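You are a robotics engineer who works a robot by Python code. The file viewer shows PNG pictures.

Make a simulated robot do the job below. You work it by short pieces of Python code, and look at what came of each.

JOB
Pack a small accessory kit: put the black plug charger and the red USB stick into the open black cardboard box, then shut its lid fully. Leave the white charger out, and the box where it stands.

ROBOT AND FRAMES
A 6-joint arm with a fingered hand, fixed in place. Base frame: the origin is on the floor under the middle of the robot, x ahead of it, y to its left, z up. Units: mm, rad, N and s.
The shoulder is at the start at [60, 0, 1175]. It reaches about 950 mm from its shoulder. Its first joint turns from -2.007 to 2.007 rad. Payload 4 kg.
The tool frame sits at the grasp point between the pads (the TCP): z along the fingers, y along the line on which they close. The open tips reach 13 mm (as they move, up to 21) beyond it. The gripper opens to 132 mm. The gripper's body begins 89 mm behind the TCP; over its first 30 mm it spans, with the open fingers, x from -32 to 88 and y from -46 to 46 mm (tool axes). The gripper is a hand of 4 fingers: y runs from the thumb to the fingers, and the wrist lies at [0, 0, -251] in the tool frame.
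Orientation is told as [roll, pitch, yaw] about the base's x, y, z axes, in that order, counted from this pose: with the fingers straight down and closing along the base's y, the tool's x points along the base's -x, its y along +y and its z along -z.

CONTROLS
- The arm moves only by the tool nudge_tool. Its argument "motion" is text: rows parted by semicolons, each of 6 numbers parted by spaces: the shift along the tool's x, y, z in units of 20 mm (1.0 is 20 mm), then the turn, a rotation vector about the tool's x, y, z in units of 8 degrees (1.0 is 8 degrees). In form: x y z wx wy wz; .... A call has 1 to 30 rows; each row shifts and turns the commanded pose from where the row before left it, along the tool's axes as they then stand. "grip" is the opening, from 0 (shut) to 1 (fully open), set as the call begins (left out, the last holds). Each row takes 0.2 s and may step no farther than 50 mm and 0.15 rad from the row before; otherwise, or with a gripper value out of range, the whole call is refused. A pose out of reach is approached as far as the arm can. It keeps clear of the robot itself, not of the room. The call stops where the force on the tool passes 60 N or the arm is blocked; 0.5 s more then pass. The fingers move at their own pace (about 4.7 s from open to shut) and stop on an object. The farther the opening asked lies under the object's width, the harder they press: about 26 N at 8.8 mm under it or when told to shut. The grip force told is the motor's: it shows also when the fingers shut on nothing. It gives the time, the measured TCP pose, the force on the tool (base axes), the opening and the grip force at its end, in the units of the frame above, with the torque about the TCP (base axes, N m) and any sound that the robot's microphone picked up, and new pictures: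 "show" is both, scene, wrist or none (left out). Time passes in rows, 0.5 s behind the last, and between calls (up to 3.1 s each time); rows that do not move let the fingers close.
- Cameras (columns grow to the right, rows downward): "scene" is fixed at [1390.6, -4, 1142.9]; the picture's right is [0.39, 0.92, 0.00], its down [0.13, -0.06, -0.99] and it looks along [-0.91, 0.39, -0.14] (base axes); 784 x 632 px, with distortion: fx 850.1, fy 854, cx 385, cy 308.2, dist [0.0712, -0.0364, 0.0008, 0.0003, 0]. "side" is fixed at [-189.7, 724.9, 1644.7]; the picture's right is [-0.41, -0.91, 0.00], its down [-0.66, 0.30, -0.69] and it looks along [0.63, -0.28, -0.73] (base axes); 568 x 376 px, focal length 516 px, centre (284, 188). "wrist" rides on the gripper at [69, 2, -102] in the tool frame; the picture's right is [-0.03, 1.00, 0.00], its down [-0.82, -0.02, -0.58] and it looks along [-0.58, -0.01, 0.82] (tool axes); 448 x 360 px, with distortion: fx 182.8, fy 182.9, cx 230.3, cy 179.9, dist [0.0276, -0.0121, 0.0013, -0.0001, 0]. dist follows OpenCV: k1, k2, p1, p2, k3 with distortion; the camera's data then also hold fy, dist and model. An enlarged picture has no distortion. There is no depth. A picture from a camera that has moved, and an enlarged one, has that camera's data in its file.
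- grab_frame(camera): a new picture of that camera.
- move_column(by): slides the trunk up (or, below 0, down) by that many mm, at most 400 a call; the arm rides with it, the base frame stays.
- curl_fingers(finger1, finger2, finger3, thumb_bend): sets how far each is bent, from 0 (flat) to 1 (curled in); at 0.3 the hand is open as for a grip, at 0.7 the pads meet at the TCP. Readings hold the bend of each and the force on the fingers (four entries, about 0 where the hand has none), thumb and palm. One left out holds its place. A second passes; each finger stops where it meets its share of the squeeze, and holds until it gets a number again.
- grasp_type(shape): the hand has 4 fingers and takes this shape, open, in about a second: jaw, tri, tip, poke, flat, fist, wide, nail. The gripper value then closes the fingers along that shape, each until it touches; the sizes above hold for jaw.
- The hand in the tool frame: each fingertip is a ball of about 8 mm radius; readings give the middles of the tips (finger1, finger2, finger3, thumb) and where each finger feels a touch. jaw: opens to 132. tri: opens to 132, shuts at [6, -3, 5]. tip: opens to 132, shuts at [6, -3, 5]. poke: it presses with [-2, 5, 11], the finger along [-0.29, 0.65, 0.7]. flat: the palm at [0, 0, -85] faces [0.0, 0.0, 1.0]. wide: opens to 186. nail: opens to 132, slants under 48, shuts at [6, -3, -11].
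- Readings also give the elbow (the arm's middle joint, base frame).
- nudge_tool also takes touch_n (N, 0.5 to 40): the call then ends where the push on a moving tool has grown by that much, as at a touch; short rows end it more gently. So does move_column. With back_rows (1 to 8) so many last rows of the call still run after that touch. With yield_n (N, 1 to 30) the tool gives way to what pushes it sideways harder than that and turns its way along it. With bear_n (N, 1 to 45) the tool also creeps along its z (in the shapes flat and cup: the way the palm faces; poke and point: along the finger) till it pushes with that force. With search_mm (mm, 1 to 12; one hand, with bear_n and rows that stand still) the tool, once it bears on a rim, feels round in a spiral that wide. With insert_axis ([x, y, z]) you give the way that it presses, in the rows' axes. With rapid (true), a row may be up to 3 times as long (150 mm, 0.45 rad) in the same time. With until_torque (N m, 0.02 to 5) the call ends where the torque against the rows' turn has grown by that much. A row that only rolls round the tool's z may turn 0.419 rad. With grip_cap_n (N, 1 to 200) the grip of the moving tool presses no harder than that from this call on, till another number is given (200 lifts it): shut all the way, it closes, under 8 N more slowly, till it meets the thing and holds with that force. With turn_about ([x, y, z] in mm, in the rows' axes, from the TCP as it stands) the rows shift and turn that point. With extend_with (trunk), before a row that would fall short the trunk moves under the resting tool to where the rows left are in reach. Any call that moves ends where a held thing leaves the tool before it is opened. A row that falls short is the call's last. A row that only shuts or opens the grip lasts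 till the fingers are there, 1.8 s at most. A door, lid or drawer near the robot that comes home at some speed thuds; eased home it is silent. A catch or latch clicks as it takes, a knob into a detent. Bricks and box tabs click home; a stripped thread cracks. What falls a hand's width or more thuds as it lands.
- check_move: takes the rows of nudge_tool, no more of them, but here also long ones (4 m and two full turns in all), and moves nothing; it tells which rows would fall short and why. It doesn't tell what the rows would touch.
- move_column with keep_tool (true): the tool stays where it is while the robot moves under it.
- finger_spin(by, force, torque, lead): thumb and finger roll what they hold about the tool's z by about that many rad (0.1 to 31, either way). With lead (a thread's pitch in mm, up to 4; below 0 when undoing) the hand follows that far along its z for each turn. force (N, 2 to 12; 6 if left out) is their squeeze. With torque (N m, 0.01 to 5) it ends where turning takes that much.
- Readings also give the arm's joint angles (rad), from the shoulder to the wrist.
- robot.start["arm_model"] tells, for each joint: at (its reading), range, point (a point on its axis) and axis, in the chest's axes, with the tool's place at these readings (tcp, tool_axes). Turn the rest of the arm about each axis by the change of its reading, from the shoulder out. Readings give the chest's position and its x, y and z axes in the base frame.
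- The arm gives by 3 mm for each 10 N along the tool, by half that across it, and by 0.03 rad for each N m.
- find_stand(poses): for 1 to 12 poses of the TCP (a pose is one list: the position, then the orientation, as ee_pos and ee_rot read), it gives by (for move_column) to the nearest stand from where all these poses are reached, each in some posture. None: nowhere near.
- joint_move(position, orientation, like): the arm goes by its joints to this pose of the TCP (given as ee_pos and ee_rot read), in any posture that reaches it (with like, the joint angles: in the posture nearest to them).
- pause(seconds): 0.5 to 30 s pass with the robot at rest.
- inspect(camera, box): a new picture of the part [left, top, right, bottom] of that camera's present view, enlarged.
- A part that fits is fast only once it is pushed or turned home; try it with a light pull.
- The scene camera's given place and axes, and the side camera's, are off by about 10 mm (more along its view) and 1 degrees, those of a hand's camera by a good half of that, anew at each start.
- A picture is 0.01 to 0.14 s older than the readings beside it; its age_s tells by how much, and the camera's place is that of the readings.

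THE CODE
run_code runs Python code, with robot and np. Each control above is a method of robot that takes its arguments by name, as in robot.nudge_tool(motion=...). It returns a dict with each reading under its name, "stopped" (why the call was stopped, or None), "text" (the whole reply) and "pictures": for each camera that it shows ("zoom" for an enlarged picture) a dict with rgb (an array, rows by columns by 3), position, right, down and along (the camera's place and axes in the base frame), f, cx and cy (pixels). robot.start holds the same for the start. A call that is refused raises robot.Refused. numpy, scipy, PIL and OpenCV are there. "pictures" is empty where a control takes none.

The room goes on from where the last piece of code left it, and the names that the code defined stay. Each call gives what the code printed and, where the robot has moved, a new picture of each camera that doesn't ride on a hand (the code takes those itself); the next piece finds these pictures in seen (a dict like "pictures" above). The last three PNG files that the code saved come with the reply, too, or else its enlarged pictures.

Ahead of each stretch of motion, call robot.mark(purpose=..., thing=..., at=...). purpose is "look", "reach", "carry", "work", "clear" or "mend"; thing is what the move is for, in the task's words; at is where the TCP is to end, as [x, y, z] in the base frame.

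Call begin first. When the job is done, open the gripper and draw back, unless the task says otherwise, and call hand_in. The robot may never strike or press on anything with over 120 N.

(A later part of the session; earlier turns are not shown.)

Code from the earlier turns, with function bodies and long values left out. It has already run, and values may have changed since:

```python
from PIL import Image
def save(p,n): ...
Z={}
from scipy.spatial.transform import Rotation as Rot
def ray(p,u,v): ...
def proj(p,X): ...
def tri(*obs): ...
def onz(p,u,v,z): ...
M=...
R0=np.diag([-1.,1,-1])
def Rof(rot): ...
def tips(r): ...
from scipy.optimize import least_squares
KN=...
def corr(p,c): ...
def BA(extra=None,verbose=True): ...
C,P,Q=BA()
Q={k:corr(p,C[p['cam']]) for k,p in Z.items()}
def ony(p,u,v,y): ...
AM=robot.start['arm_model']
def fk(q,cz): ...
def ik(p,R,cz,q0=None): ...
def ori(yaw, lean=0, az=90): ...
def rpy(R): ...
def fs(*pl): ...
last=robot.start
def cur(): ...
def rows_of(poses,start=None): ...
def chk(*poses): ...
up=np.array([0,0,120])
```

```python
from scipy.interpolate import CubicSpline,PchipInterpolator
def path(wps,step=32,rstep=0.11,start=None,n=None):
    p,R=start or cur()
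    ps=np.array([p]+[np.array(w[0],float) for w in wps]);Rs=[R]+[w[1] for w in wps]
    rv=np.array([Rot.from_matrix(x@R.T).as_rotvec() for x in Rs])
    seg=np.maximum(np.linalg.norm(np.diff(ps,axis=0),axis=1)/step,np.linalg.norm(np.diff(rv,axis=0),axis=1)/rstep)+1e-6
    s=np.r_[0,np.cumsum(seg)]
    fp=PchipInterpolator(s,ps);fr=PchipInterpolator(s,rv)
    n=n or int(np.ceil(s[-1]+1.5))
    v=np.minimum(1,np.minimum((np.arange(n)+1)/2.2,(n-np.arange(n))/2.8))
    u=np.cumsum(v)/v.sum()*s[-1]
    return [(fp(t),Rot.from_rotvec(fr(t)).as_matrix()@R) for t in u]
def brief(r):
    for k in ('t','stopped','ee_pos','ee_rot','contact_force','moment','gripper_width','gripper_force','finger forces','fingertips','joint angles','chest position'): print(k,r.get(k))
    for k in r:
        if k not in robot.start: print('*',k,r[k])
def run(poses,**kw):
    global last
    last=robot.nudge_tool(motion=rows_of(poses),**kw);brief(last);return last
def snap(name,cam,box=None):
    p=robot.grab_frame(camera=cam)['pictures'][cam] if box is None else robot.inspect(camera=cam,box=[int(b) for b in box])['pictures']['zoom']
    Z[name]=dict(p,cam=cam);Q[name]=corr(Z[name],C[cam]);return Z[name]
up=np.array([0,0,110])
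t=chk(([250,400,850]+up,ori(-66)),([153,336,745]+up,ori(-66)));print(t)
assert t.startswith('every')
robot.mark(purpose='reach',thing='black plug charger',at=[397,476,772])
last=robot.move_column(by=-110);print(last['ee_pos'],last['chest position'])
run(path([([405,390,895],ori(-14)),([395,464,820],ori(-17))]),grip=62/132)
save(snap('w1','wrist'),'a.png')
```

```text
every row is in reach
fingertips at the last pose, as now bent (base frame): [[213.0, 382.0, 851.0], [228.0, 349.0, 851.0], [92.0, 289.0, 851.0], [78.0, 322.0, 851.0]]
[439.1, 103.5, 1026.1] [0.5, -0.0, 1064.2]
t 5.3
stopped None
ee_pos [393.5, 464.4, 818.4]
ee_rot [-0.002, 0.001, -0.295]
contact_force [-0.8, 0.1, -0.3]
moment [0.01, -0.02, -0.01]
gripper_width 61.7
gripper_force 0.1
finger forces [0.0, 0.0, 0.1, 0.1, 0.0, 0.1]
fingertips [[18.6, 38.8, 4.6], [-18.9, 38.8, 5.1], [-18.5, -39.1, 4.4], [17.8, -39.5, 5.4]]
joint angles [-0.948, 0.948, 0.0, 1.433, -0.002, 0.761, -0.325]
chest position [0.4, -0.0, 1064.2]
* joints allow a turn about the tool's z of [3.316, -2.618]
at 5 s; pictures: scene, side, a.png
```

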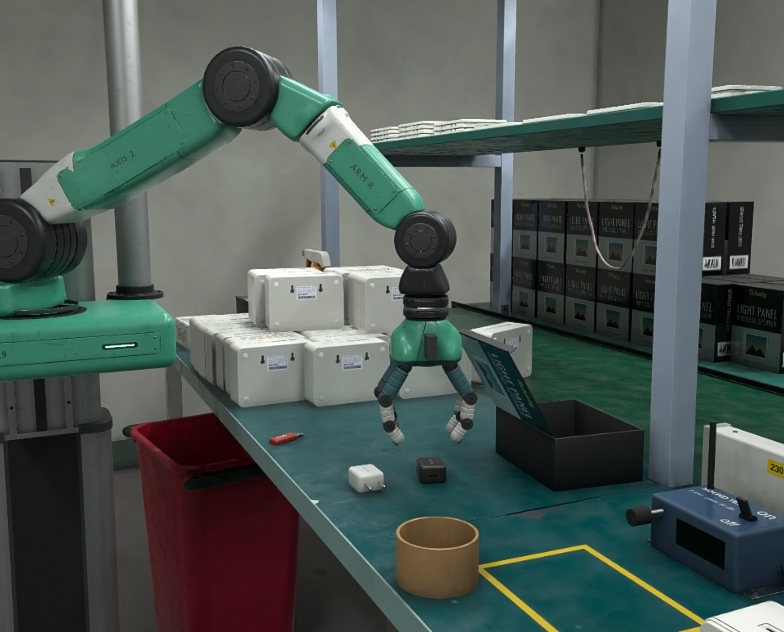

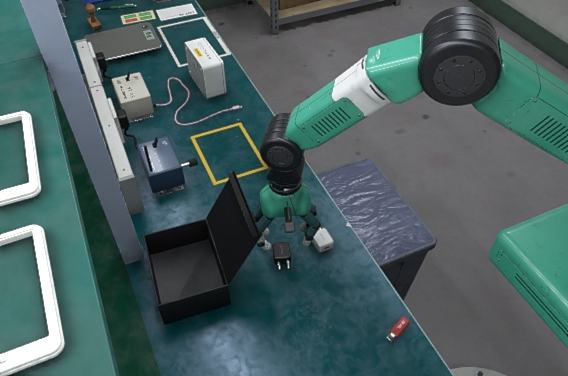

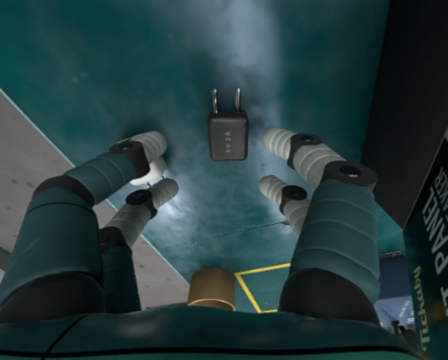

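```python
r1=last
save(snap('w1z','wrist',[170,75,290,171]),'a.png')
save(snap('h1_s','scene',[310,305,550,499]),'b.png')
save(snap('h1_d','side',[215,175,365,275]),'c.png')
for k in ('h1_s','h1_d','w1'): print(k,[proj(Q[k],t) for t in tips(r1)])
print([proj(Q['w1z'],P[k]) for k in ('blk_txt','blk_pinA','blk_pinB')])
print([proj(Q['w1'],P[k]) for k in ('yelA','yelBi','box_b_h+x')])
```

```text
h1_s [array([453.3, 395.9]), array([470. , 422.6]), array([279.2, 427.4]), array([267.9, 404.7])]
h1_d [array([205.9, 265.2]), array([198.5, 210.8]), array([339.7, 195.7]), array([350.9, 249.3])]
w1 [array([274.6, 137.7]), array([268.9, 184.5]), array([165.4, 188. ]), array([151.5, 142.5])]
[array([229.4, 238.3]), array([179.5,  42.8]), array([267.7,  40.3])]
[array([314.5, 257.1]), array([241.6, 273.2]), array([359.4, 179.3])]
at 5 s; pictures: a.png, b.png, c.png
```

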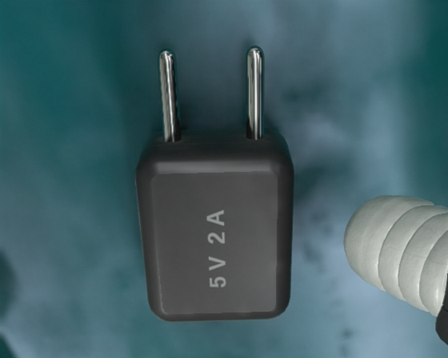

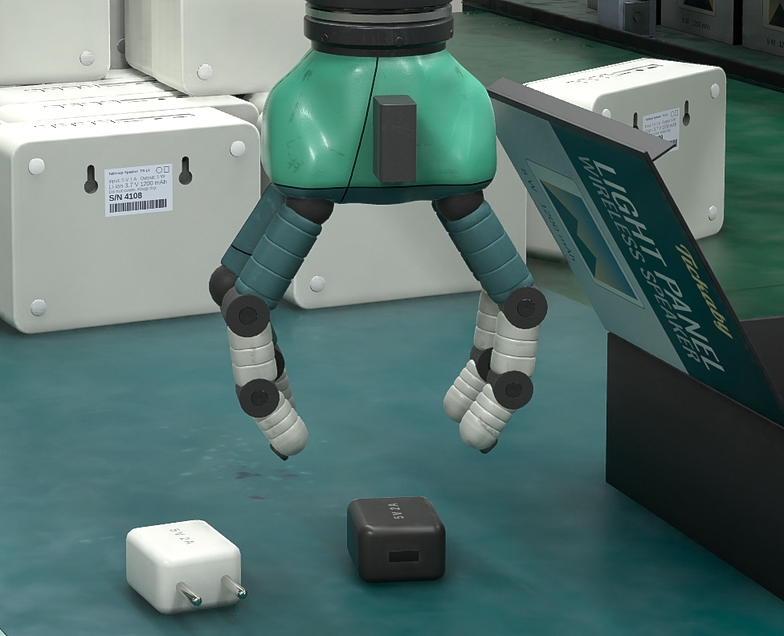

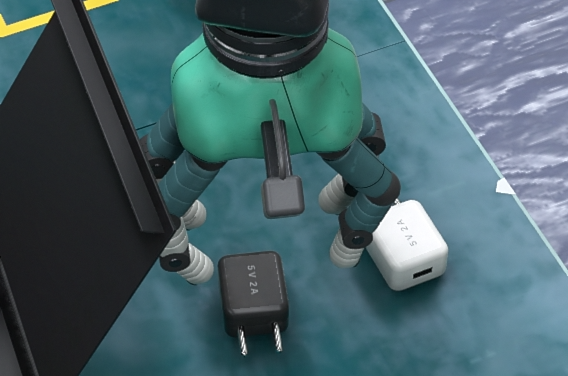

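```python
def big(p,n,s=2): Image.fromarray(p['rgb']).resize((p['rgb'].shape[1]*s,p['rgb'].shape[0]*s),Image.LANCZOS).save(n)
big(snap('w1t','wrist',[125,95,305,239]),'a.png')
big(snap('w1y','wrist',[200,245,300,325]),'b.png')
save(snap('wr_s','scene',[330,180,530,341]),'c.png')
print([proj(Q['w1t'],t)*2 for t in tips(r1)])
```

```text
[array([743.9, 212. ]), array([715.8, 445.5]), array([199.7, 462.7]), array([131.4, 236.2])]
at 5 s; pictures: a.png, b.png, c.png
```

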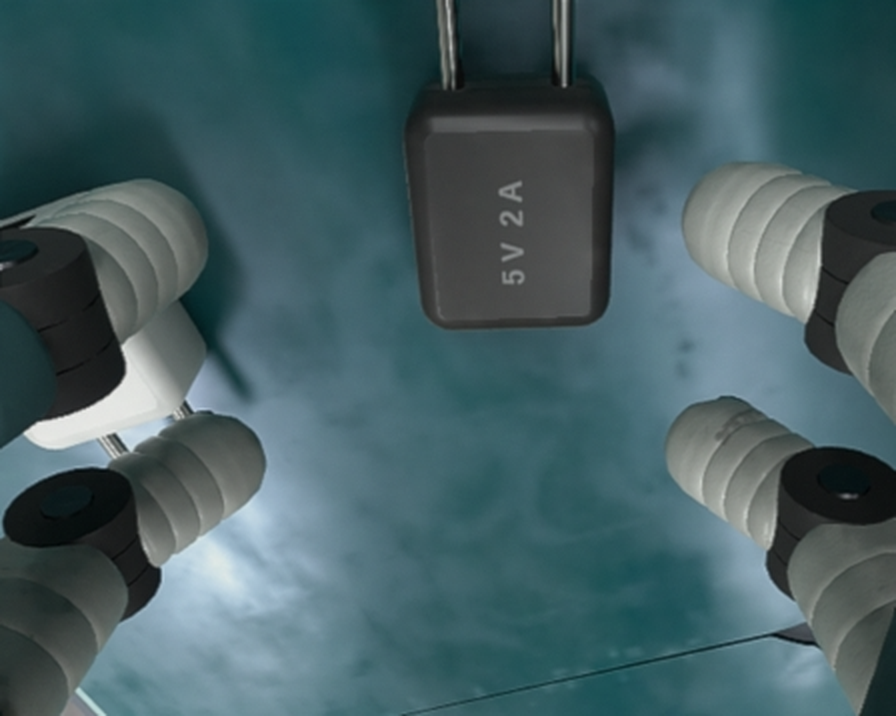

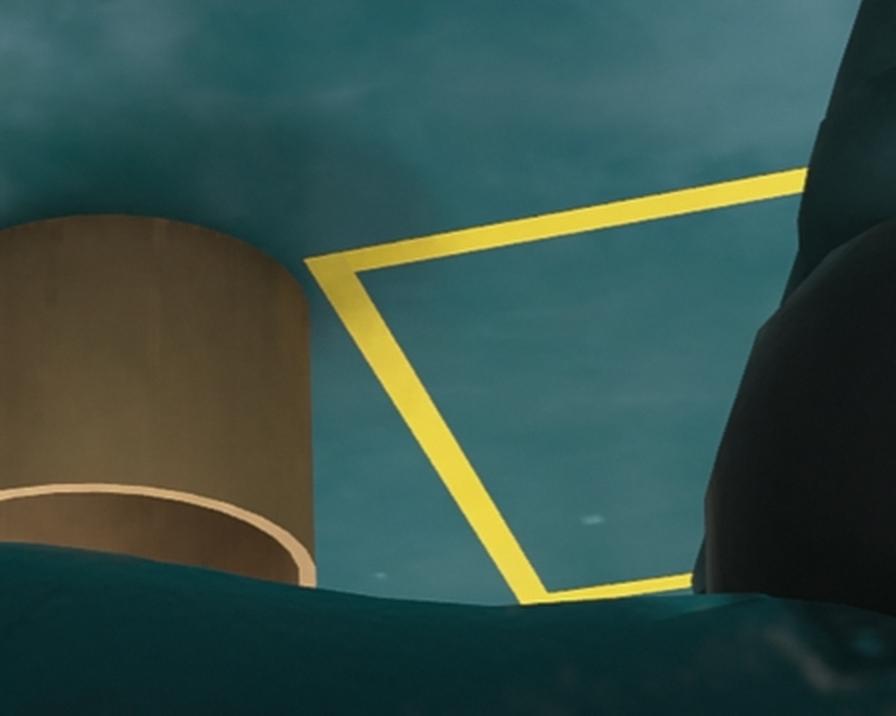

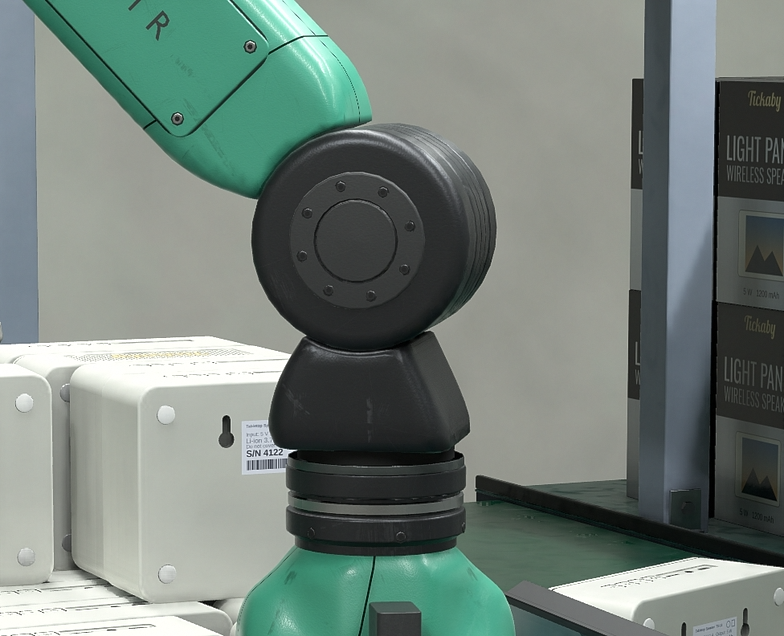

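```python
tp=tips(r1)
KN+= [('h1_s',461,406,tp[0],3),('h1_s',477,433,tp[1],2),('h1_s',290,437,tp[2],2),
('h1_d',200,269,tp[0],2),('h1_d',193,214,tp[1],2),('h1_d',332,200,tp[2],2),('h1_d',344,254,tp[3],2),
('w1t',742/2,220/2,tp[0],3),('w1t',715/2,447/2,tp[1],3),('w1t',214/2,462/2,tp[2],3),('w1t',143/2,238/2,tp[3],3)]
M['blk_txt'].append(('w1z',217,249));M['blk_pinA'].append(('w1z',166,54));M['blk_pinB'].append(('w1z',255,51))
M['yelBi'].append(('w1y',355/2,273/2));M['spot'].append(('w1y',593/2,519/2))
C,P,Q=BA()
T=P['spot'][2];H=P['blk_txt'][2]
cs=np.array([onz(Q['w1t'],u/2,v/2,H) for u,v in [(424,132),(591,132),(591,313),(438,317)]]);print(cs,cs.mean(0))
d=(cs[2]+cs[3]-cs[0]-cs[1]);print(np.degrees(np.arctan2(d[1],d[0])))
d=(cs[1]+cs[2]-cs[0]-cs[3]);print(np.degrees(np.arctan2(d[1],d[0]))-90)
```

```text
known hand_s [3.5 0.4]
known hand_s [-5.   0.4]
known hand_d [-6.1 -3.2]
known fin_w [0.3 3.4]
known fin_w [3. 1.]
known fin_w [ 2.5 -0.4]
known h1_s [-3.4 -0. ]
known w1t [-3.7  1.3]
scene [-9.3  5.   3.4] [0.15, -0.13, 0.34]
side [-2.   2.4  1.2] [-0.22, -0.23, 0.02]
wrist [ 8.3  1.9 -3.2] [-0.37, 0.3, 0.64]
blk_txt [395.4 472.5 775.4] [0.5 0.4 0.5]
wht_txt [389.6 380.4 775.3] [0.6 0.5 0.5]
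wht_pinA [429.4 370.6 763.3] [0.7 0.5 0.5]
wht_pinB [429.6 389.6 763.4] [0.7 0.5 0.6]
blk_pinA [354.8 475.1 763.6] [0.5 0.4 1. ]
blk_pinB [360.3 493.1 763.9] [0.5 0.4 1. ]
usb_txt [154.8 334.2 760.8] [0.8 0.8 0.8]
usb_h1 [138.9 364.1 758.4] [0.7 0.8 0.8]
usb_h2 [144.3 366.4 758.4] [0.7 0.8 0.8]
box_h+x [500.4 595.6 820.6] [1.4 1.1 0.8]
box_h-x [331.8 609.  820.6] [1.4 1.  0.8]
box_f+x [512.6 724.8 820.5] [1.5 1.2 0.9]
box_f-x [342.7 738.5 820.5] [1.5 1.  0.9]
box_b_h-x [331.6 609.2 751.5] [1.3 1.  0.8]
lid+x [496.8 527.5 938.2] [1.  0.7 0.6]
lid-x [325.4 541.1 938.1] [1.1 0.7 0.6]
box_b_h+x [501.7 594.9 751.7] [1.  0.9 0.9]
flap+x [493.5 542.  939.4] [1.  0.7 0.6]
flap-x [330.1 555.5 939.7] [1.1 0.7 0.6]
yelA [650.3 534.7 751.4] [1.3 1.2 0.9]
yelAi [658.9 526.  751.6] [1.3 1.2 0.9]
yelBi [659.6 403.6 751.5] [1.3 0.9 0.8]
spot [792.3 423.1 751.5] [1.4 1.1 0.9]
[[374.2 464.6 775.4]
 [383.  490.4 775.4]
 [415.2 481.  775.4]
 [406.7 454.  775.4]] [394.8 472.5 775.4]
-17.190119961993535
-18.153051468249686
at 5 s; pictures: none, as the robot has not moved
```

```python
robot.mark(purpose='reach',thing='black plug charger',at=[395.2,472.5,770.5])
run(path([([395,471,797],ori(-17.3)),([395.2,472.5,770.5],ori(-17.3))],step=14))
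big(snap('w2t','wrist',[125,85,305,229]),'a.png')
save(snap('h2_s','scene',[340,390,490,511]),'b.png')
print(tips(last))
```

```text
t 6.7
stopped None
ee_pos [396.9, 471.5, 770.7]
ee_rot [0.0, 0.0, -0.304]
contact_force [0.7, 0.2, -0.1]
moment [0.0, 0.01, 0.01]
gripper_width 61.7
gripper_force 0.1
finger forces [0.0, 0.0, 0.0, 0.0, 0.1, 0.0]
fingertips [[18.6, 38.8, 4.6], [-18.9, 38.8, 5.1], [-18.5, -39.1, 4.4], [17.8, -39.5, 5.4]]
joint angles [-0.951, 1.051, 0.0, 1.384, 0.0, 0.707, -0.314]
chest position [0.4, -0.0, 1064.2]
* joints allow a turn about the tool's z of [3.316, -2.618]
[[390.8 514.1 766.1]
 [426.5 502.9 765.6]
 [402.8 428.7 766.3]
 [368.1 439.1 765.3]]
at 7 s; pictures: scene, side, a.png, b.png
```

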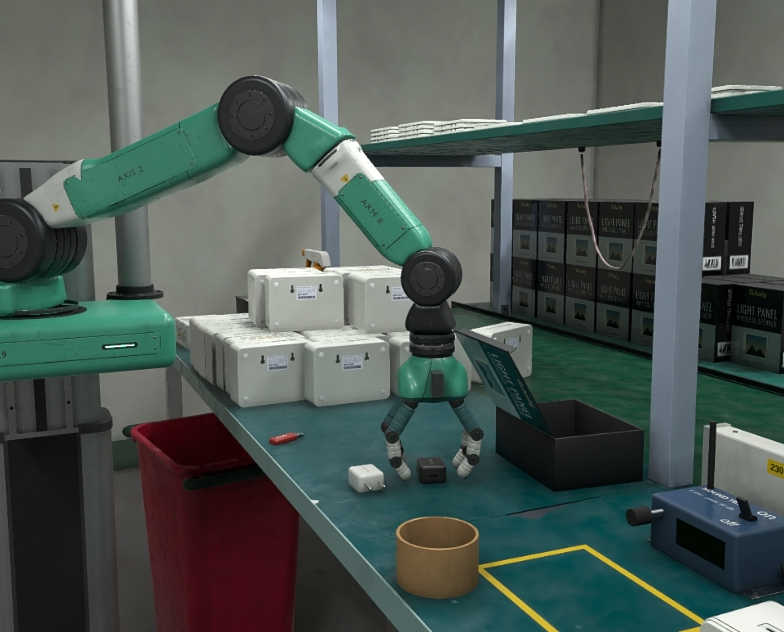

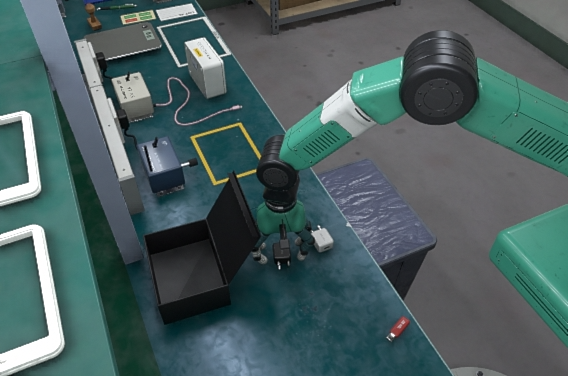

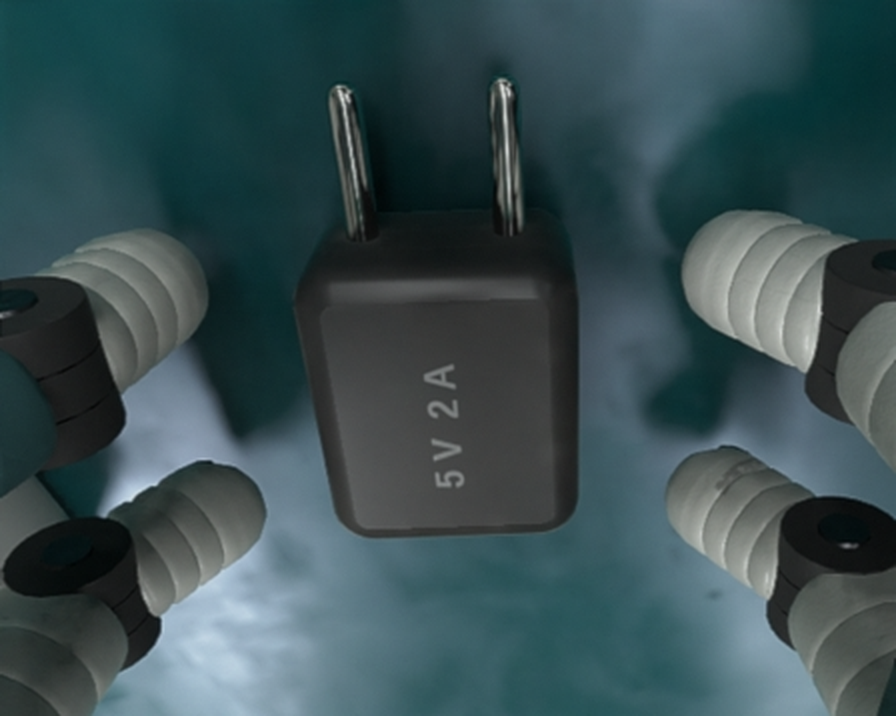

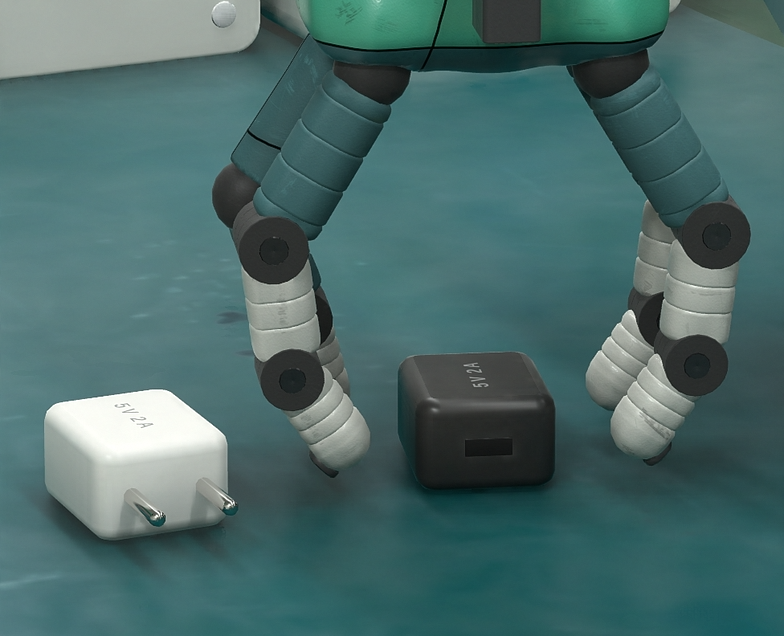

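```python
p,R=cur()
cs=np.array([onz(Q['w2t'],u/2,v/2,H) for u,v in [(320,307),(553,301),(557,522),(352,528)]])
c=cs.mean(0);print(c,R.T@(c-p),onz(Q['w2t'],444/2,427/2,H))
d=R.T@(c-p);d[2]=0.7
d=np.clip(d,-2,2)
run([(p+R@d,R)]*9,grip=24/132,grip_cap_n=16)
big(snap('w3t','wrist',[125,85,305,229]),'a.png')
save(snap('h3_s','scene',[340,390,490,511]),'b.png')
```

```text
[392.7 473.4 775.4] [ 4.6  0.5 -4.7] [393.1 472.9 775.4]
t 8.6
stopped None
ee_pos [395.7, 472.3, 770.3]
ee_rot [0.002, 0.0, -0.304]
contact_force [0.7, 0.2, -0.4]
moment [0.0, -0.05, 0.0]
gripper_width 31.8
gripper_force 16.2
finger forces [13.4, 13.1, 12.6, 0.1, 13.2, 0.0]
fingertips [[18.7, 22.0, 4.5], [-18.0, 21.6, 5.1], [-18.5, -21.7, 4.9], [18.8, -21.3, 3.9]]
joint angles [-0.955, 1.049, 0.0, 1.386, 0.0, 0.705, -0.311]
chest position [0.4, -0.0, 1064.2]
* mean force [0.03, 0.06, 0.31]
* touch [[15.2, 17.7, 4.1], [-16.5, 17.5, 4.6], [-15.8, -16.6, 4.7], [16.8, -17.3, 4.1]]
* joints allow a turn about the tool's z of [3.316, -2.618]
at 9 s; pictures: scene, side, a.png, b.png
```

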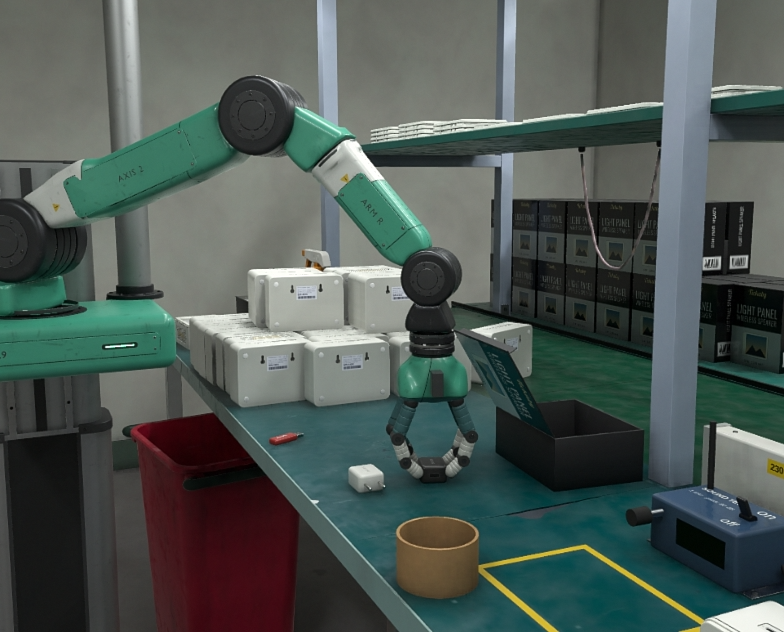

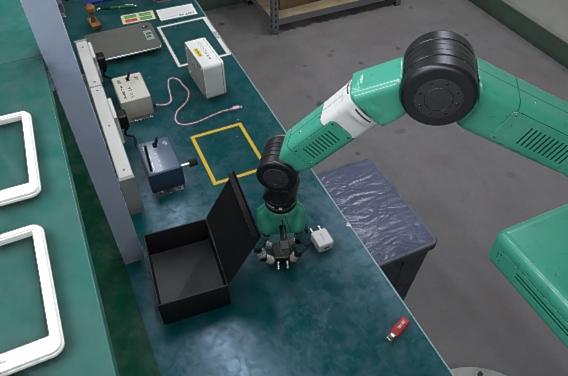

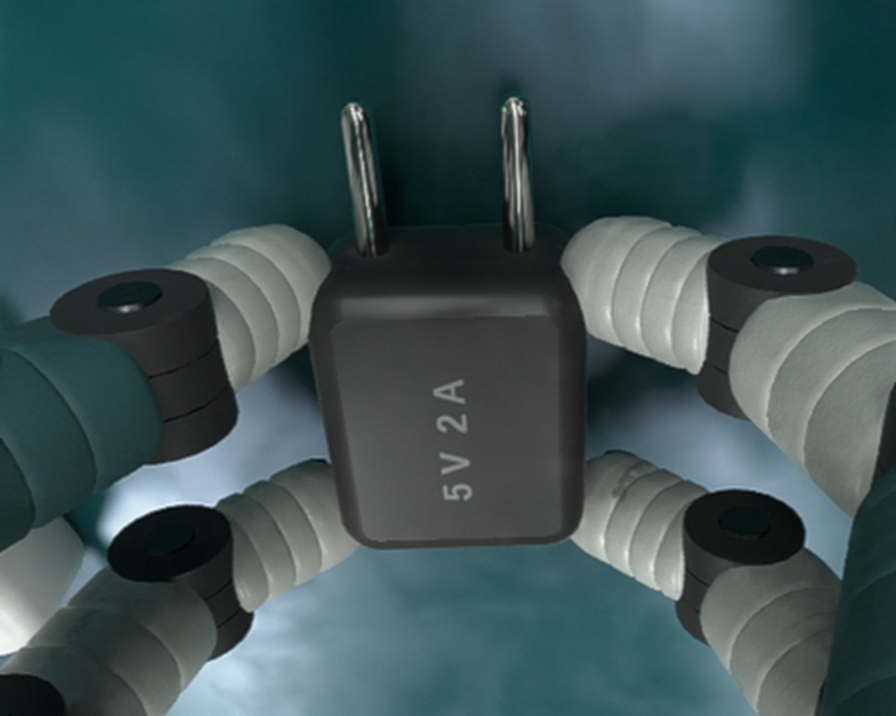

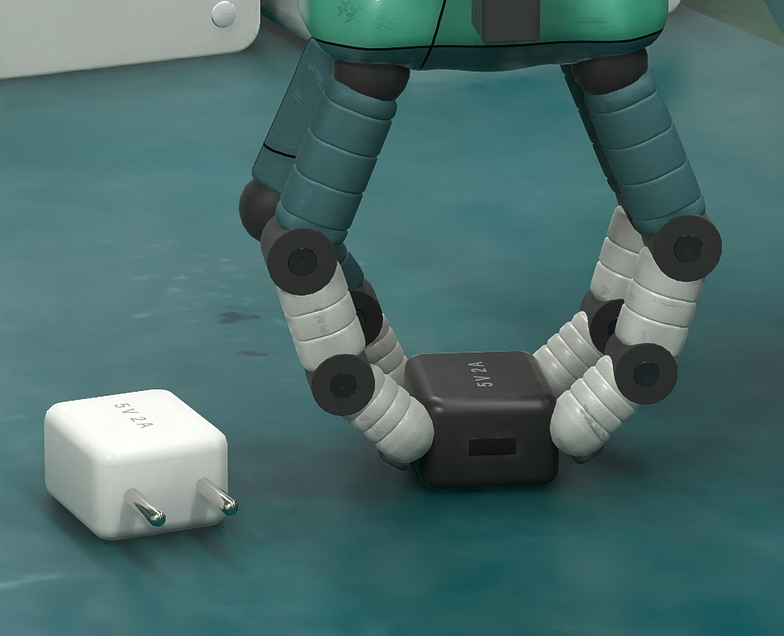

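```python
T=751.5
def setbox():
    global BO,BX,BY,BW,BD,BH,RB
    BO=(P['box_h+x']+P['box_h-x'])/2
    BX=P['box_h+x']-P['box_h-x']+P['box_f+x']-P['box_f-x'];BX[2]=0;BW=np.linalg.norm(BX)/2;BX/=2*BW
    BY=np.cross([0,0,1],BX);BD=((P['box_f+x']+P['box_f-x'])/2-BO)@BY;BH=BO[2]-T
    RB=np.array([BX,BY,[0,0,1]]).T
setbox()
def B(x,y,z): return BO+RB@np.array([x,y,z],float)
def toB(p): return (np.array(p)-BO)@RB
print(BO,BW,BD,BH,np.degrees(np.arctan2(BX[1],BX[0])),[toB(P[k]) for k in ('lid+x','lid-x','flap+x','flap-x')])
def obst(ang=120):
    a=np.radians(ang);RL=RB@Rot.from_rotvec([a,0,0]).as_matrix()
    I=np.eye(3)
    return {'lid':(BO+RL@[0,67.5,0],RL,[86,67.5,1.5]),'flap':(BO+RL@[0,128,-7],RL,[82,1,7]),
     'wh':(B(0,1,-BH/2),RB,[BW/2,1.3,BH/2]),'wf':(B(0,BD-1,-BH/2),RB,[BW/2,1.3,BH/2]),
     'w-':(B(-BW/2+1,BD/2,-BH/2),RB,[1.3,BD/2,BH/2]),'w+':(B(BW/2-1,BD/2,-BH/2),RB,[1.3,BD/2,BH/2]),
     'post':(np.array([530,757,1300]),I,[21,21,560]),'shelf':(np.array([0,980,1222]),I,[1500,205,12]),
     'white':(np.array([398,380,763]),I,[33,19,12])}
def spheres(p,R,w,cz,held=None,q0=None):
    S=[];ty=w/2+8
    my=np.interp(ty,[8,22,39,74],[45,50,57,63]);dy=np.interp(ty,[8,22,39,74],[28,39.5,53,74]);dz=np.interp(ty,[8,22,39,74],[-4,-7,-10,-17])
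    for sx in (1,-1):
        for sy in (1,-1):
            e=3 if (sx==1 and sy==-1) else 0
            J=np.array([[18*sx,31*sy,-87],[18*sx,(my+e)*sy,-42],[18*sx,dy*sy,dz],[18*sx,ty*sy,5]]);rr=[12+e,12.5,11.5,9]
            for i in range(3):
                for t in (0,.33,.66): S.append([*(J[i]*(1-t)+J[i+1]*t),rr[i]*(1-t)+rr[i+1]*t])
            S.append([*J[3],9])
    for x in (-22,0,22):
        for y in (-34,-17,0,17,34):
            for z in (-98,-112): S.append([x,y,z,14])
    for x in (45,60,74):
        for z in (-102,-118): S.append([x,2,z,16])
    S+=[[0,0,-135,34],[0,0,-155,32],[0,0,-178,39],[0,0,-200,35]]
    if held is not None: S+=held
    S=np.array(S,float);S[:,:3]=p+S[:,:3]@R.T
    q,e=ik(np.array(p,float),R,cz,q0);_,_,pts,Rs=fk(q,cz)
    ax=Rs[5]@np.array(AM['axis'][5]);A=[[*(pts[5]+ax*t),41] for t in (-16,0,16)]
    A+=[[*(pts[5]*(1-t)+pts[4]*t),42] for t in (.2,.4,.6,.8,1)]
    return np.vstack([S,A]),q,e,np.linalg.norm(pts[5]-pts[1])
def clear(S,ob):
    out={}
    for k,(c,Rm,h) in ob.items():
        d=np.abs((S[:,:3]-c)@Rm)-h
        out[k]=(np.linalg.norm(np.maximum(d,0),axis=1)+np.minimum(d.max(1),0)-S[:,3]).min()
    return out
CH=[[x,y,z,5] for x in (-16,16) for y in (-13,13) for z in (0,14)]+[[38,y,7,3] for y in (-9.5,9.5)]
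cz=1064.2
res=[]
for bx in (-15,-8,0,8):
  for by in (60,70,80):
    for lean in (16,19,22):
      for az in (70,85):
        p=B(bx,by,-BH+24);R=ori(-94.7,lean,az)
        d=np.linalg.norm(p-251*R[:,2]-[60,0,cz])
        if d>687: continue
        S,q,e,_=spheres(p,R,46,cz,CH);c=clear(S,obst());k=min(c,key=c.get)
        res.append((round(c[k],1),k,bx,by,lean,az,round(d),round(c['lid']),round(c['flap'])))
for r in sorted(res,reverse=True)[:14]: print(r)
```

```text
[416.1 602.3 820.6] 169.8315889443787 129.83122771705965 69.09174627944321 -4.568278978322167 [array([ 86.4, -68.2, 117.6]), array([-85.5, -68.3, 117.5]), array([ 81.9, -53.9, 118.8]), array([-82. , -53.5, 119.1])]
(np.float64(13.3), 'w-', 0, 70, 22, 85, 680, 14, 16)
(np.float64(12.6), 'w+', 8, 70, 22, 70, 676, 15, 18)
(np.float64(10.8), 'wh', 8, 60, 19, 70, 679, 11, 17)
(np.float64(9.8), 'wh', 0, 60, 19, 85, 682, 11, 15)
(np.float64(9.8), 'w-', 0, 70, 19, 70, 684, 20, 27)
(np.float64(9.8), 'w-', 0, 60, 19, 70, 675, 11, 17)
(np.float64(9.2), 'w-', 0, 70, 22, 70, 673, 15, 18)
(np.float64(8.5), 'w+', 8, 70, 22, 85, 684, 14, 16)
(np.float64(8.5), 'w+', 8, 60, 19, 85, 686, 11, 15)
(np.float64(6.4), 'wf', 8, 80, 22, 70, 685, 23, 28)
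(np.float64(6.4), 'wf', 0, 80, 22, 70, 682, 23, 28)
(np.float64(5.9), 'lid', 8, 60, 22, 70, 667, 6, 8)
(np.float64(5.9), 'lid', 0, 60, 22, 70, 664, 6, 8)
(np.float64(5.7), 'lid', 8, 60, 22, 85, 675, 6, 6)
at 9 s; pictures: none, as the robot has not moved
```

```python
res=[]
for bx in (14,18,22,26):
  for by in (76,):
    for lean in (24,27,30):
      for az in (45,52,60):
       for yaw in (-94.6,-88,-101):
        p=B(bx,by,-BH+26);R=ori(yaw,lean,az)
        d=np.linalg.norm(p-251*R[:,2]-[60,0,cz])
        if d>686: continue
        S,q,e,_=spheres(p,R,43,cz,CH);c=clear(S,obst());k=min(c,key=c.get)
        lowF=(S[:40,2]-S[:40,3]).min()-T; Sc=np.array(CH,float);lowC=((p+Sc[:,:3]@R.T)[:,2]-Sc[:,3]).min()-T
        res.append((round(float(c[k]),1),k,bx,by,lean,az,yaw,round(d),round(c['lid']),round(c['w-']),round(c['w+']),round(lowF),round(lowC)))
for bx in (14,18,22,26):
    for r in sorted([r for r in res if r[2]==bx],reverse=True)[:4]: print(r)
```

```text
(10.6, 'wf', 14, 76, 30, 52, -94.6, 654, 11, 18, 15, -3, -1)
(10.6, 'wf', 14, 76, 27, 60, -94.6, 664, 14, 20, 12, -1, -1)
(10.3, 'wf', 14, 76, 27, 52, -94.6, 665, 16, 18, 14, -2, -1)
(10.3, 'wf', 14, 76, 24, 60, -94.6, 675, 19, 21, 11, 1, 0)
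(10.6, 'wf', 18, 76, 30, 52, -94.6, 656, 11, 22, 11, -3, -1)
(10.3, 'wf', 18, 76, 27, 52, -94.6, 667, 16, 22, 10, -2, -1)
(10.2, 'wf', 18, 76, 30, 45, -94.6, 660, 14, 20, 12, -4, -1)
(10.2, 'lid', 18, 76, 30, 45, -88, 660, 10, 19, 10, -4, -1)
(8.1, 'w+', 22, 76, 30, 45, -101, 661, 17, 26, 8, -3, -1)
(7.7, 'w+', 22, 76, 30, 45, -94.6, 661, 14, 24, 8, -4, -1)
(7.2, 'w+', 22, 76, 27, 45, -94.6, 672, 18, 25, 7, -2, -1)
(7.2, 'w+', 22, 76, 27, 45, -101, 672, 21, 27, 7, -2, -1)
(4.1, 'w+', 26, 76, 30, 45, -101, 663, 17, 30, 4, -3, -1)
(3.7, 'w+', 26, 76, 30, 45, -94.6, 663, 14, 28, 4, -4, -1)
(3.2, 'w+', 26, 76, 27, 45, -94.6, 673, 18, 29, 3, -2, -1)
(3.2, 'w+', 26, 76, 27, 45, -101, 673, 21, 31, 3, -2, -1)
at 9 s; pictures: none, as the robot has not moved
```

```python
def audit(poses,w,held=None,ob=None,skip=()):
    ob=ob or obst();q=np.array(last['joint angles']);cz=last['chest position'][2];pp,RR=cur()
    for p,R in poses:
        S,q,e,d=spheres(p,R,w,cz,held,q);c={k:v for k,v in clear(S,ob).items() if k not in skip};k=min(c,key=c.get)
        print(p,'step %.0f %.2f'%(np.linalg.norm(p-pp),Rot.from_matrix(RR.T@R).magnitude()),'%s %.0f'%(k,c[k]),'d %.0f e %.1f'%(d,e),np.round(q,2).tolist());pp,RR=p,R
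Rp=ori(-94.6,26,56);pp_=B(17,77,-BH+26)
above=B(8,66,45)
W=[([392,464,815],ori(-19)),([385,455,900],ori(-45,4,56)),([385,490,985],ori(-75,12,56)),([396,575,990],ori(-92,20,56)),([415,640,925],ori(-94.6,24,56)),(above,Rp)]
ps=path(W,step=30);print(len(ps),pp_)
audit(ps,30,CH)
print(robot.check_move(motion=rows_of(ps))['text'])
```

```text
21 [439.2 677.7 777.5]
[394.5 469.5 784.3] step 14 0.00 white 20 d 577 e 0.0 [-0.95, 1.02, 0.0, 1.41, 0.0, 0.72, -0.31]
[392.4 464.7 810.2] step 26 0.02 lid 21 d 571 e 0.0 [-0.95, 0.96, 0.0, 1.44, -0.0, 0.74, -0.29]
[390.3 461.4 833.5] step 24 0.05 lid 22 d 567 e 0.0 [-0.95, 0.91, 0.0, 1.46, 0.0, 0.77, -0.25]
[388.1 458.6 854.2] step 21 0.10 lid 26 d 561 e 0.0 [-0.95, 0.86, 0.0, 1.49, 0.0, 0.77, -0.15]
[386.3 456.4 873.2] step 19 0.13 lid 21 d 554 e 0.0 [-0.95, 0.81, 0.0, 1.52, 0.0, 0.77, -0.02]
[385.1 455.2 891.5] step 18 0.13 lid 19 d 550 e 0.0 [-0.95, 0.77, 0.0, 1.55, 0.0, 0.77, 0.11]
[385.  455.5 910.3] step 19 0.11 lid 25 d 548 e 0.0 [-0.95, 0.73, 0.0, 1.55, 0.01, 0.78, 0.22]
[385.  458.9 931.4] step 21 0.11 lid 27 d 549 e 0.0 [-0.95, 0.7, 0.0, 1.55, 0.01, 0.79, 0.32]
[385.  465.2 952.4] step 22 0.11 lid 32 d 552 e 0.0 [-0.96, 0.67, 0.0, 1.53, 0.01, 0.81, 0.43]
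[385.  473.8 970.4] step 20 0.11 lid 36 d 557 e 0.0 [-0.97, 0.64, 0.0, 1.51, 0.01, 0.83, 0.55]
[385.  484.2 982.2] step 16 0.11 lid 41 d 560 e 0.0 [-0.98, 0.63, 0.0, 1.5, 0.0, 0.82, 0.66]
[385.5 498.2 986.3] step 15 0.11 lid 38 d 563 e 0.0 [-0.99, 0.64, 0.0, 1.48, -0.01, 0.8, 0.79]
[388.6 526.5 988.5] step 29 0.13 flap 33 d 576 e 0.0 [-1.02, 0.67, 0.0, 1.41, -0.02, 0.78, 0.94]
[393.3 559.2 989.8] step 33 0.11 flap 26 d 593 e 0.0 [-1.04, 0.72, 0.0, 1.32, -0.03, 0.77, 1.07]
[398.  584.8 988. ] step 26 0.05 flap 30 d 608 e 0.0 [-1.06, 0.77, 0.0, 1.23, -0.04, 0.77, 1.13]
[403.7 607.1 971. ] step 29 0.03 flap 33 d 620 e 0.0 [-1.07, 0.84, 0.0, 1.16, -0.05, 0.75, 1.16]
[410.1 627.  945. ] step 33 0.02 flap 41 d 630 e 0.0 [-1.08, 0.92, 0.0, 1.1, -0.06, 0.72, 1.19]
[416.3 643.2 920. ] step 30 0.02 flap 47 d 638 e 0.0 [-1.08, 0.99, 0.0, 1.03, -0.06, 0.7, 1.2]
[422.5 656.4 894.9] step 29 0.02 flap 45 d 646 e 0.0 [-1.08, 1.06, 0.0, 0.97, -0.07, 0.67, 1.21]
[427.1 664.2 875.6] step 21 0.01 flap 44 d 651 e 0.0 [-1.08, 1.11, 0.0, 0.93, -0.07, 0.66, 1.21]
[429.4 667.5 865.6] step 11 0.00 flap 43 d 654 e 0.0 [-1.08, 1.13, 0.0, 0.91, -0.07, 0.65, 1.21]
every row is in reach
fingertips at the last pose, as now bent (base frame): [[452.0, 684.0, 873.0], [451.0, 651.0, 859.0], [408.0, 656.0, 850.0], [409.0, 690.0, 865.0]]
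at 9 s; pictures: scene, side
```

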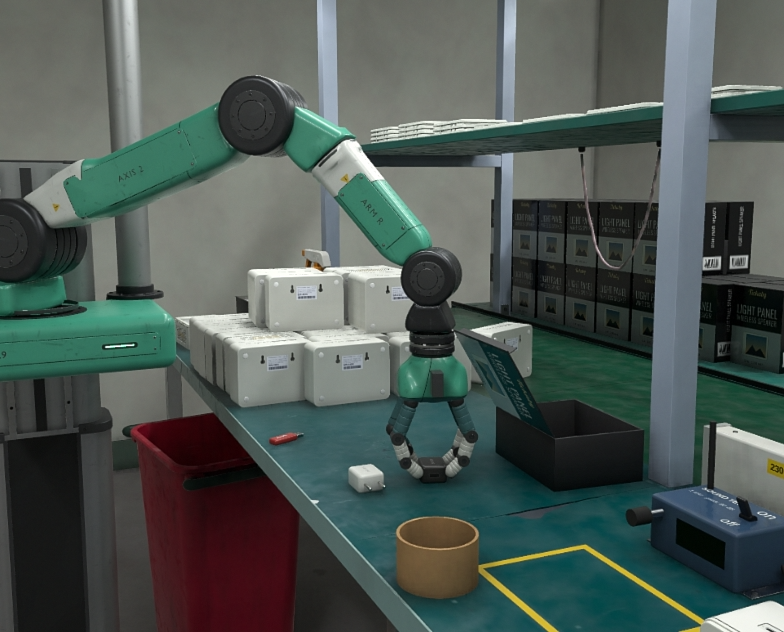

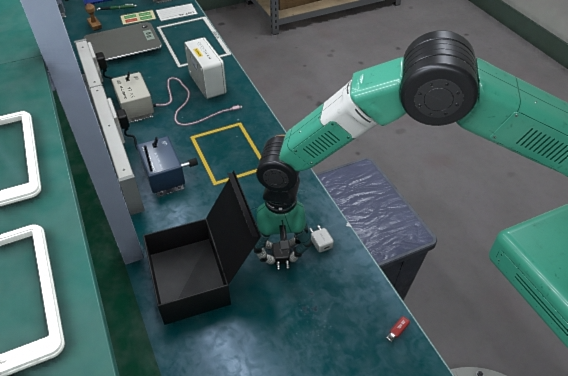

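```python
robot.mark(purpose='carry',thing='black plug charger',at=[float(v) for v in pp_])
run(ps);r4=last
big(snap('w4','wrist'),'a.png')
save(snap('h4_s','scene',[430,300,680,502]),'b.png')
big(snap('h4_d','side',[110,170,340,325]),'c.png')
print([ (k,proj(Q['w4'],P[k])*2) for k in ('box_h+x','box_h-x','box_f+x','box_f-x')])
```

```text
t 13.2
stopped None
ee_pos [429.3, 669.1, 864.0]
ee_rot [0.236, 0.389, -1.604]
contact_force [-0.1, -0.7, -0.7]
moment [0.0, -0.02, 0.01]
gripper_width 31.4
gripper_force 15.2
finger forces [13.1, 13.1, 12.8, 0.1, 13.2, 0.0]
fingertips [[18.7, 22.0, 4.5], [-18.0, 21.6, 5.1], [-18.5, -21.7, 4.9], [18.8, -21.3, 3.9]]
joint angles [-1.084, 1.14, 0.0, 0.901, -0.079, 0.653, 1.216]
chest position [0.5, 0.1, 1064.2]
* touch [[16.0, 18.7, 3.7], [-16.1, 18.1, 4.8], [-15.6, -18.1, 4.5], [17.1, -16.7, 3.6]]
* joints allow a turn about the tool's z of [1.745, -4.189]
[('box_h+x', array([575.1, 437.2])), ('box_h-x', array([230.8, 499.3])), ('box_f+x', array([577.5, 175.6])), ('box_f-x', array([154.7, 186.9]))]
at 13 s; pictures: scene, side, a.png, b.png, c.png
```

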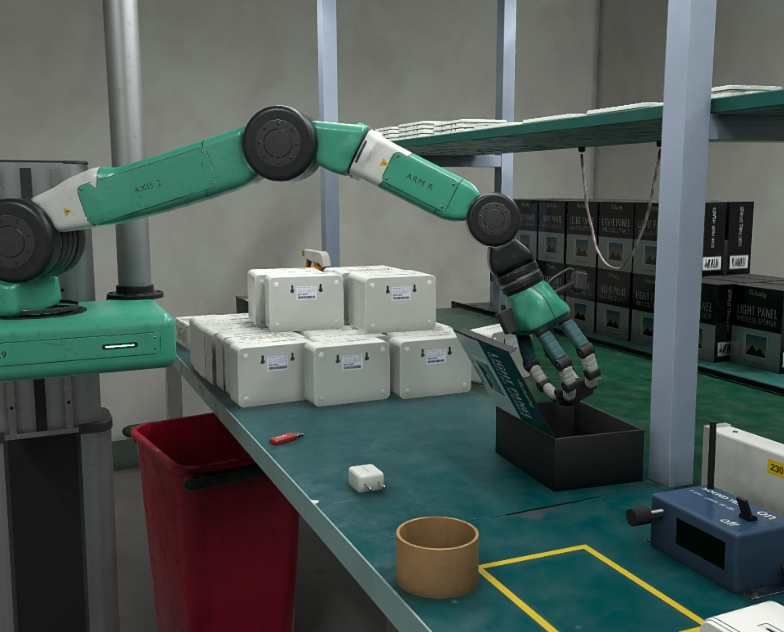

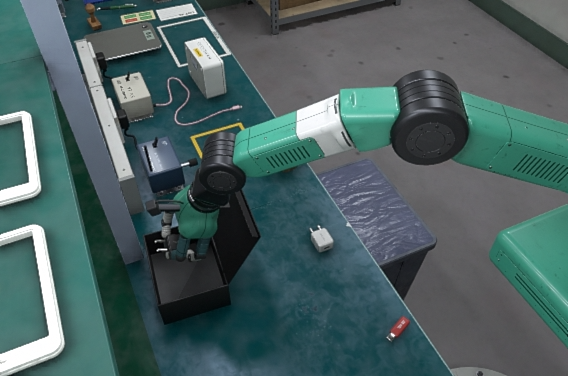

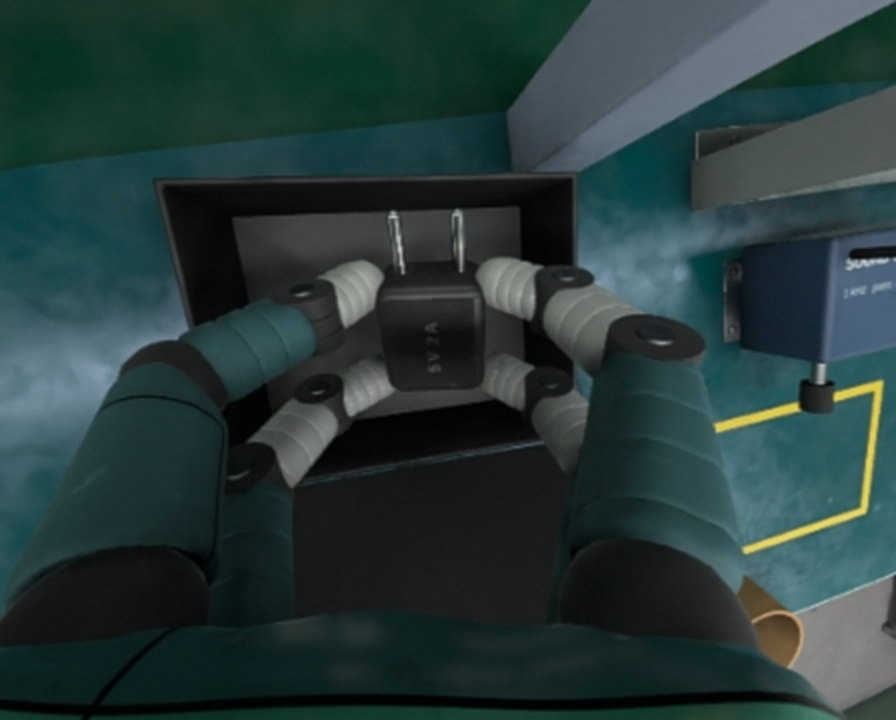

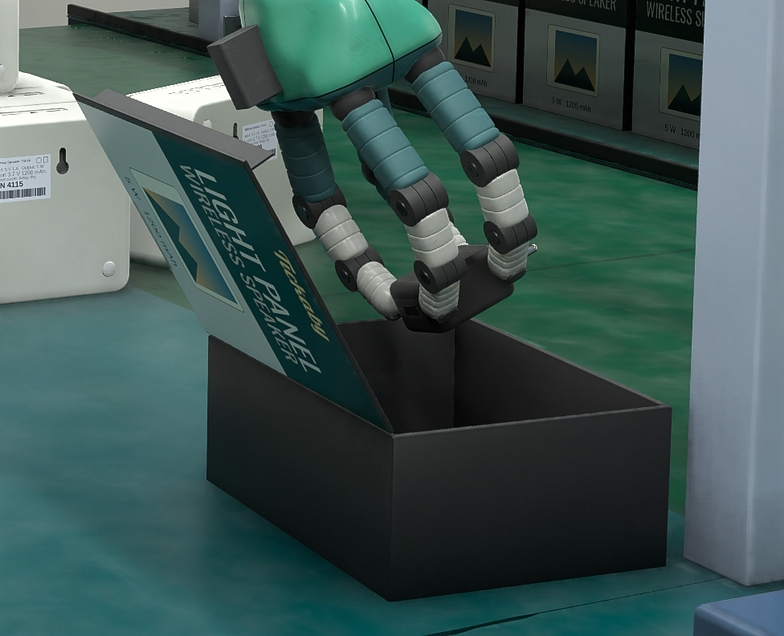

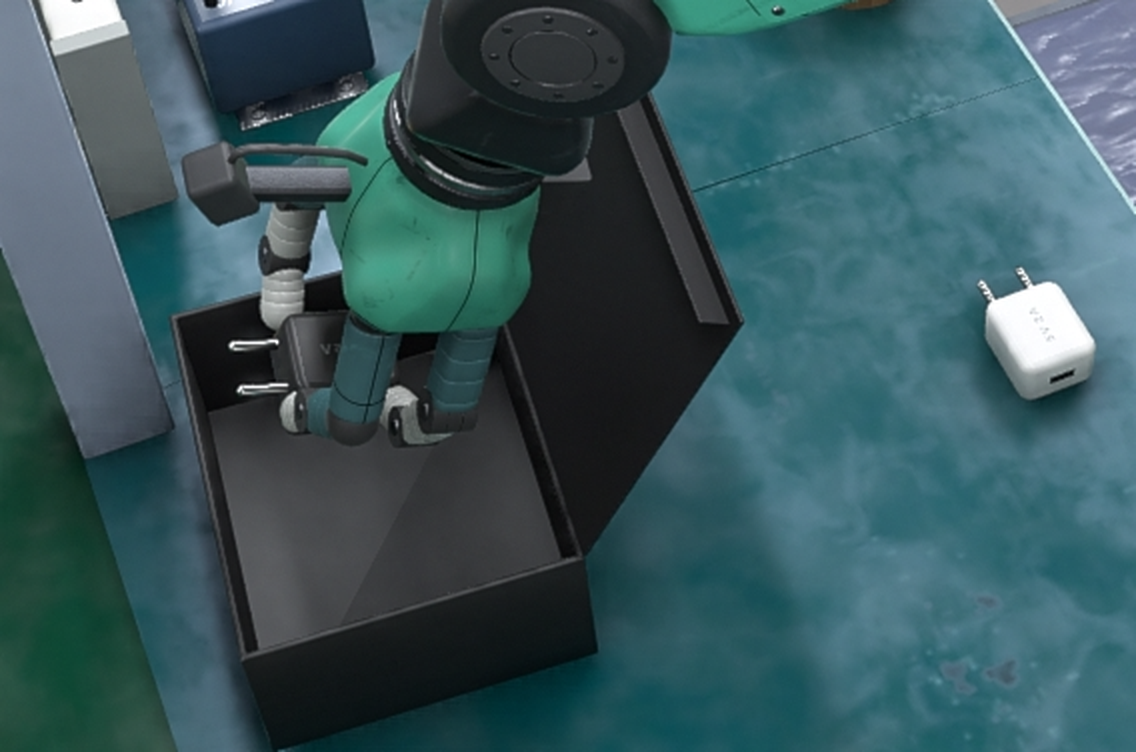

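```python
M['box_f+x'].append(('w4',578/2,172/2));M['box_f-x'].append(('w4',153/2,179/2))
C,P,Q=BA(verbose=False);setbox();print(BO,BW,BD,BH,P['spot'])
p,R=cur()
def onplane(pic,u,v,p0,n):
    o,d=ray(pic,u,v);return o+d*((p0-o)@n)/(d@n)
print([R.T@(onplane(Q['h4_s'],u,v,p+8*R[:,1],R[:,1])-p) for u,v in [(219,43),(250,106),(255,26),(283,87)]])
print([R.T@(onplane(Q['h4_s'],u,v,p-8*R[:,1],R[:,1])-p) for u,v in [(208,45),(239,108)]])
print('floor',[toB(tri((Q['w4'],521/2,206/2),(Q['h4_d'],208/2,412/2))[0])], toB(onz(Q['w4'],233/2,216/2,T+2.5)))
```

```text
known hand_s [2.7 1.7]
known hand_s [4.1 0.7]
known hand_s [-3.9  0.4]
known hand_d [-6.2 -2.9]
known fin_w [0.4 3.1]
known fin_w [ 0.  -2.5]
known h1_s [-3.9 -0.2]
known h1_d [2.6 0.3]
known w1t [-4.3  1. ]
[416.3 602.6 820.7] 169.99225119777648 130.3474962195454 69.15229607627907 [792.8 423.2 751.5]
[array([ -51.7,    8. , -136.8]), array([ -51.3,    8. , -106.7]), array([ -33.4,    8. , -136.1]), array([ -33.8,    8. , -107.3])]
[array([ -50. ,   -8. , -136.4]), array([ -49.6,   -8. , -105.9])]
floor [array([ 85.1, 128.2, -67.6])] [-80.9 129.4 -66.7]
at 13 s; pictures: none, as the robot has not moved
```

```python
BLK=[[-47,y,z,4.5] for y in (-4,4) for z in (-110,-121,-133)]
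res=[]
for bx in (13,16):
  for by in (77,80):
    for lean in (22,24,26):
      for az in (42,49,56):
        p=B(bx,by,-BH+28);R=ori(-94.6,lean,az)
        d=np.linalg.norm(p-251*R[:,2]-[60,0,cz])
        if d>687: continue
        S,q,e,_=spheres(p,R,43,cz,CH+BLK);c=clear(S,obst());k=min(c,key=c.get)
        lowF=(S[:40,2]-S[:40,3]).min()-T; Sc=np.array(CH,float);lowC=((p+Sc[:,:3]@R.T)[:,2]-Sc[:,3]).min()-T
        res.append((round(float(c[k]),1),k,bx,by,lean,az,round(d),round(c['lid']),round(c['flap']),round(c['w-']),round(c['w+']),round(lowF),round(lowC)))
for r in sorted(res,reverse=True)[:14]: print(r)
```

```text
(9.7, 'wf', 16, 77, 24, 56, 677, 10, 26, 22, 10, 2, 2)
(9.7, 'wf', 13, 77, 24, 56, 676, 10, 26, 19, 13, 2, 2)
(9.6, 'wf', 13, 77, 22, 56, 684, 14, 32, 20, 12, 3, 2)
(9.5, 'wf', 16, 77, 24, 49, 679, 13, 31, 21, 12, 1, 2)
(9.5, 'wf', 13, 77, 24, 49, 678, 13, 31, 18, 15, 1, 2)
(9.4, 'wf', 16, 77, 26, 42, 676, 13, 33, 19, 13, 0, 1)
(9.4, 'wf', 16, 77, 22, 49, 687, 16, 36, 22, 11, 2, 2)
(9.4, 'wf', 13, 77, 26, 42, 675, 13, 33, 16, 16, 0, 1)
(9.4, 'wf', 13, 77, 22, 49, 686, 16, 36, 19, 14, 2, 2)
(9.3, 'wf', 16, 77, 24, 42, 683, 16, 37, 20, 13, 1, 2)
(9.3, 'wf', 13, 77, 24, 42, 682, 16, 37, 17, 16, 1, 2)
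(9.3, 'w+', 16, 77, 22, 56, 685, 14, 32, 23, 9, 3, 2)
(9.2, 'lid', 16, 77, 26, 49, 672, 9, 27, 20, 13, 0, 1)
(9.2, 'lid', 13, 77, 26, 49, 671, 9, 27, 17, 16, 0, 1)
at 13 s; pictures: none, as the robot has not moved
```

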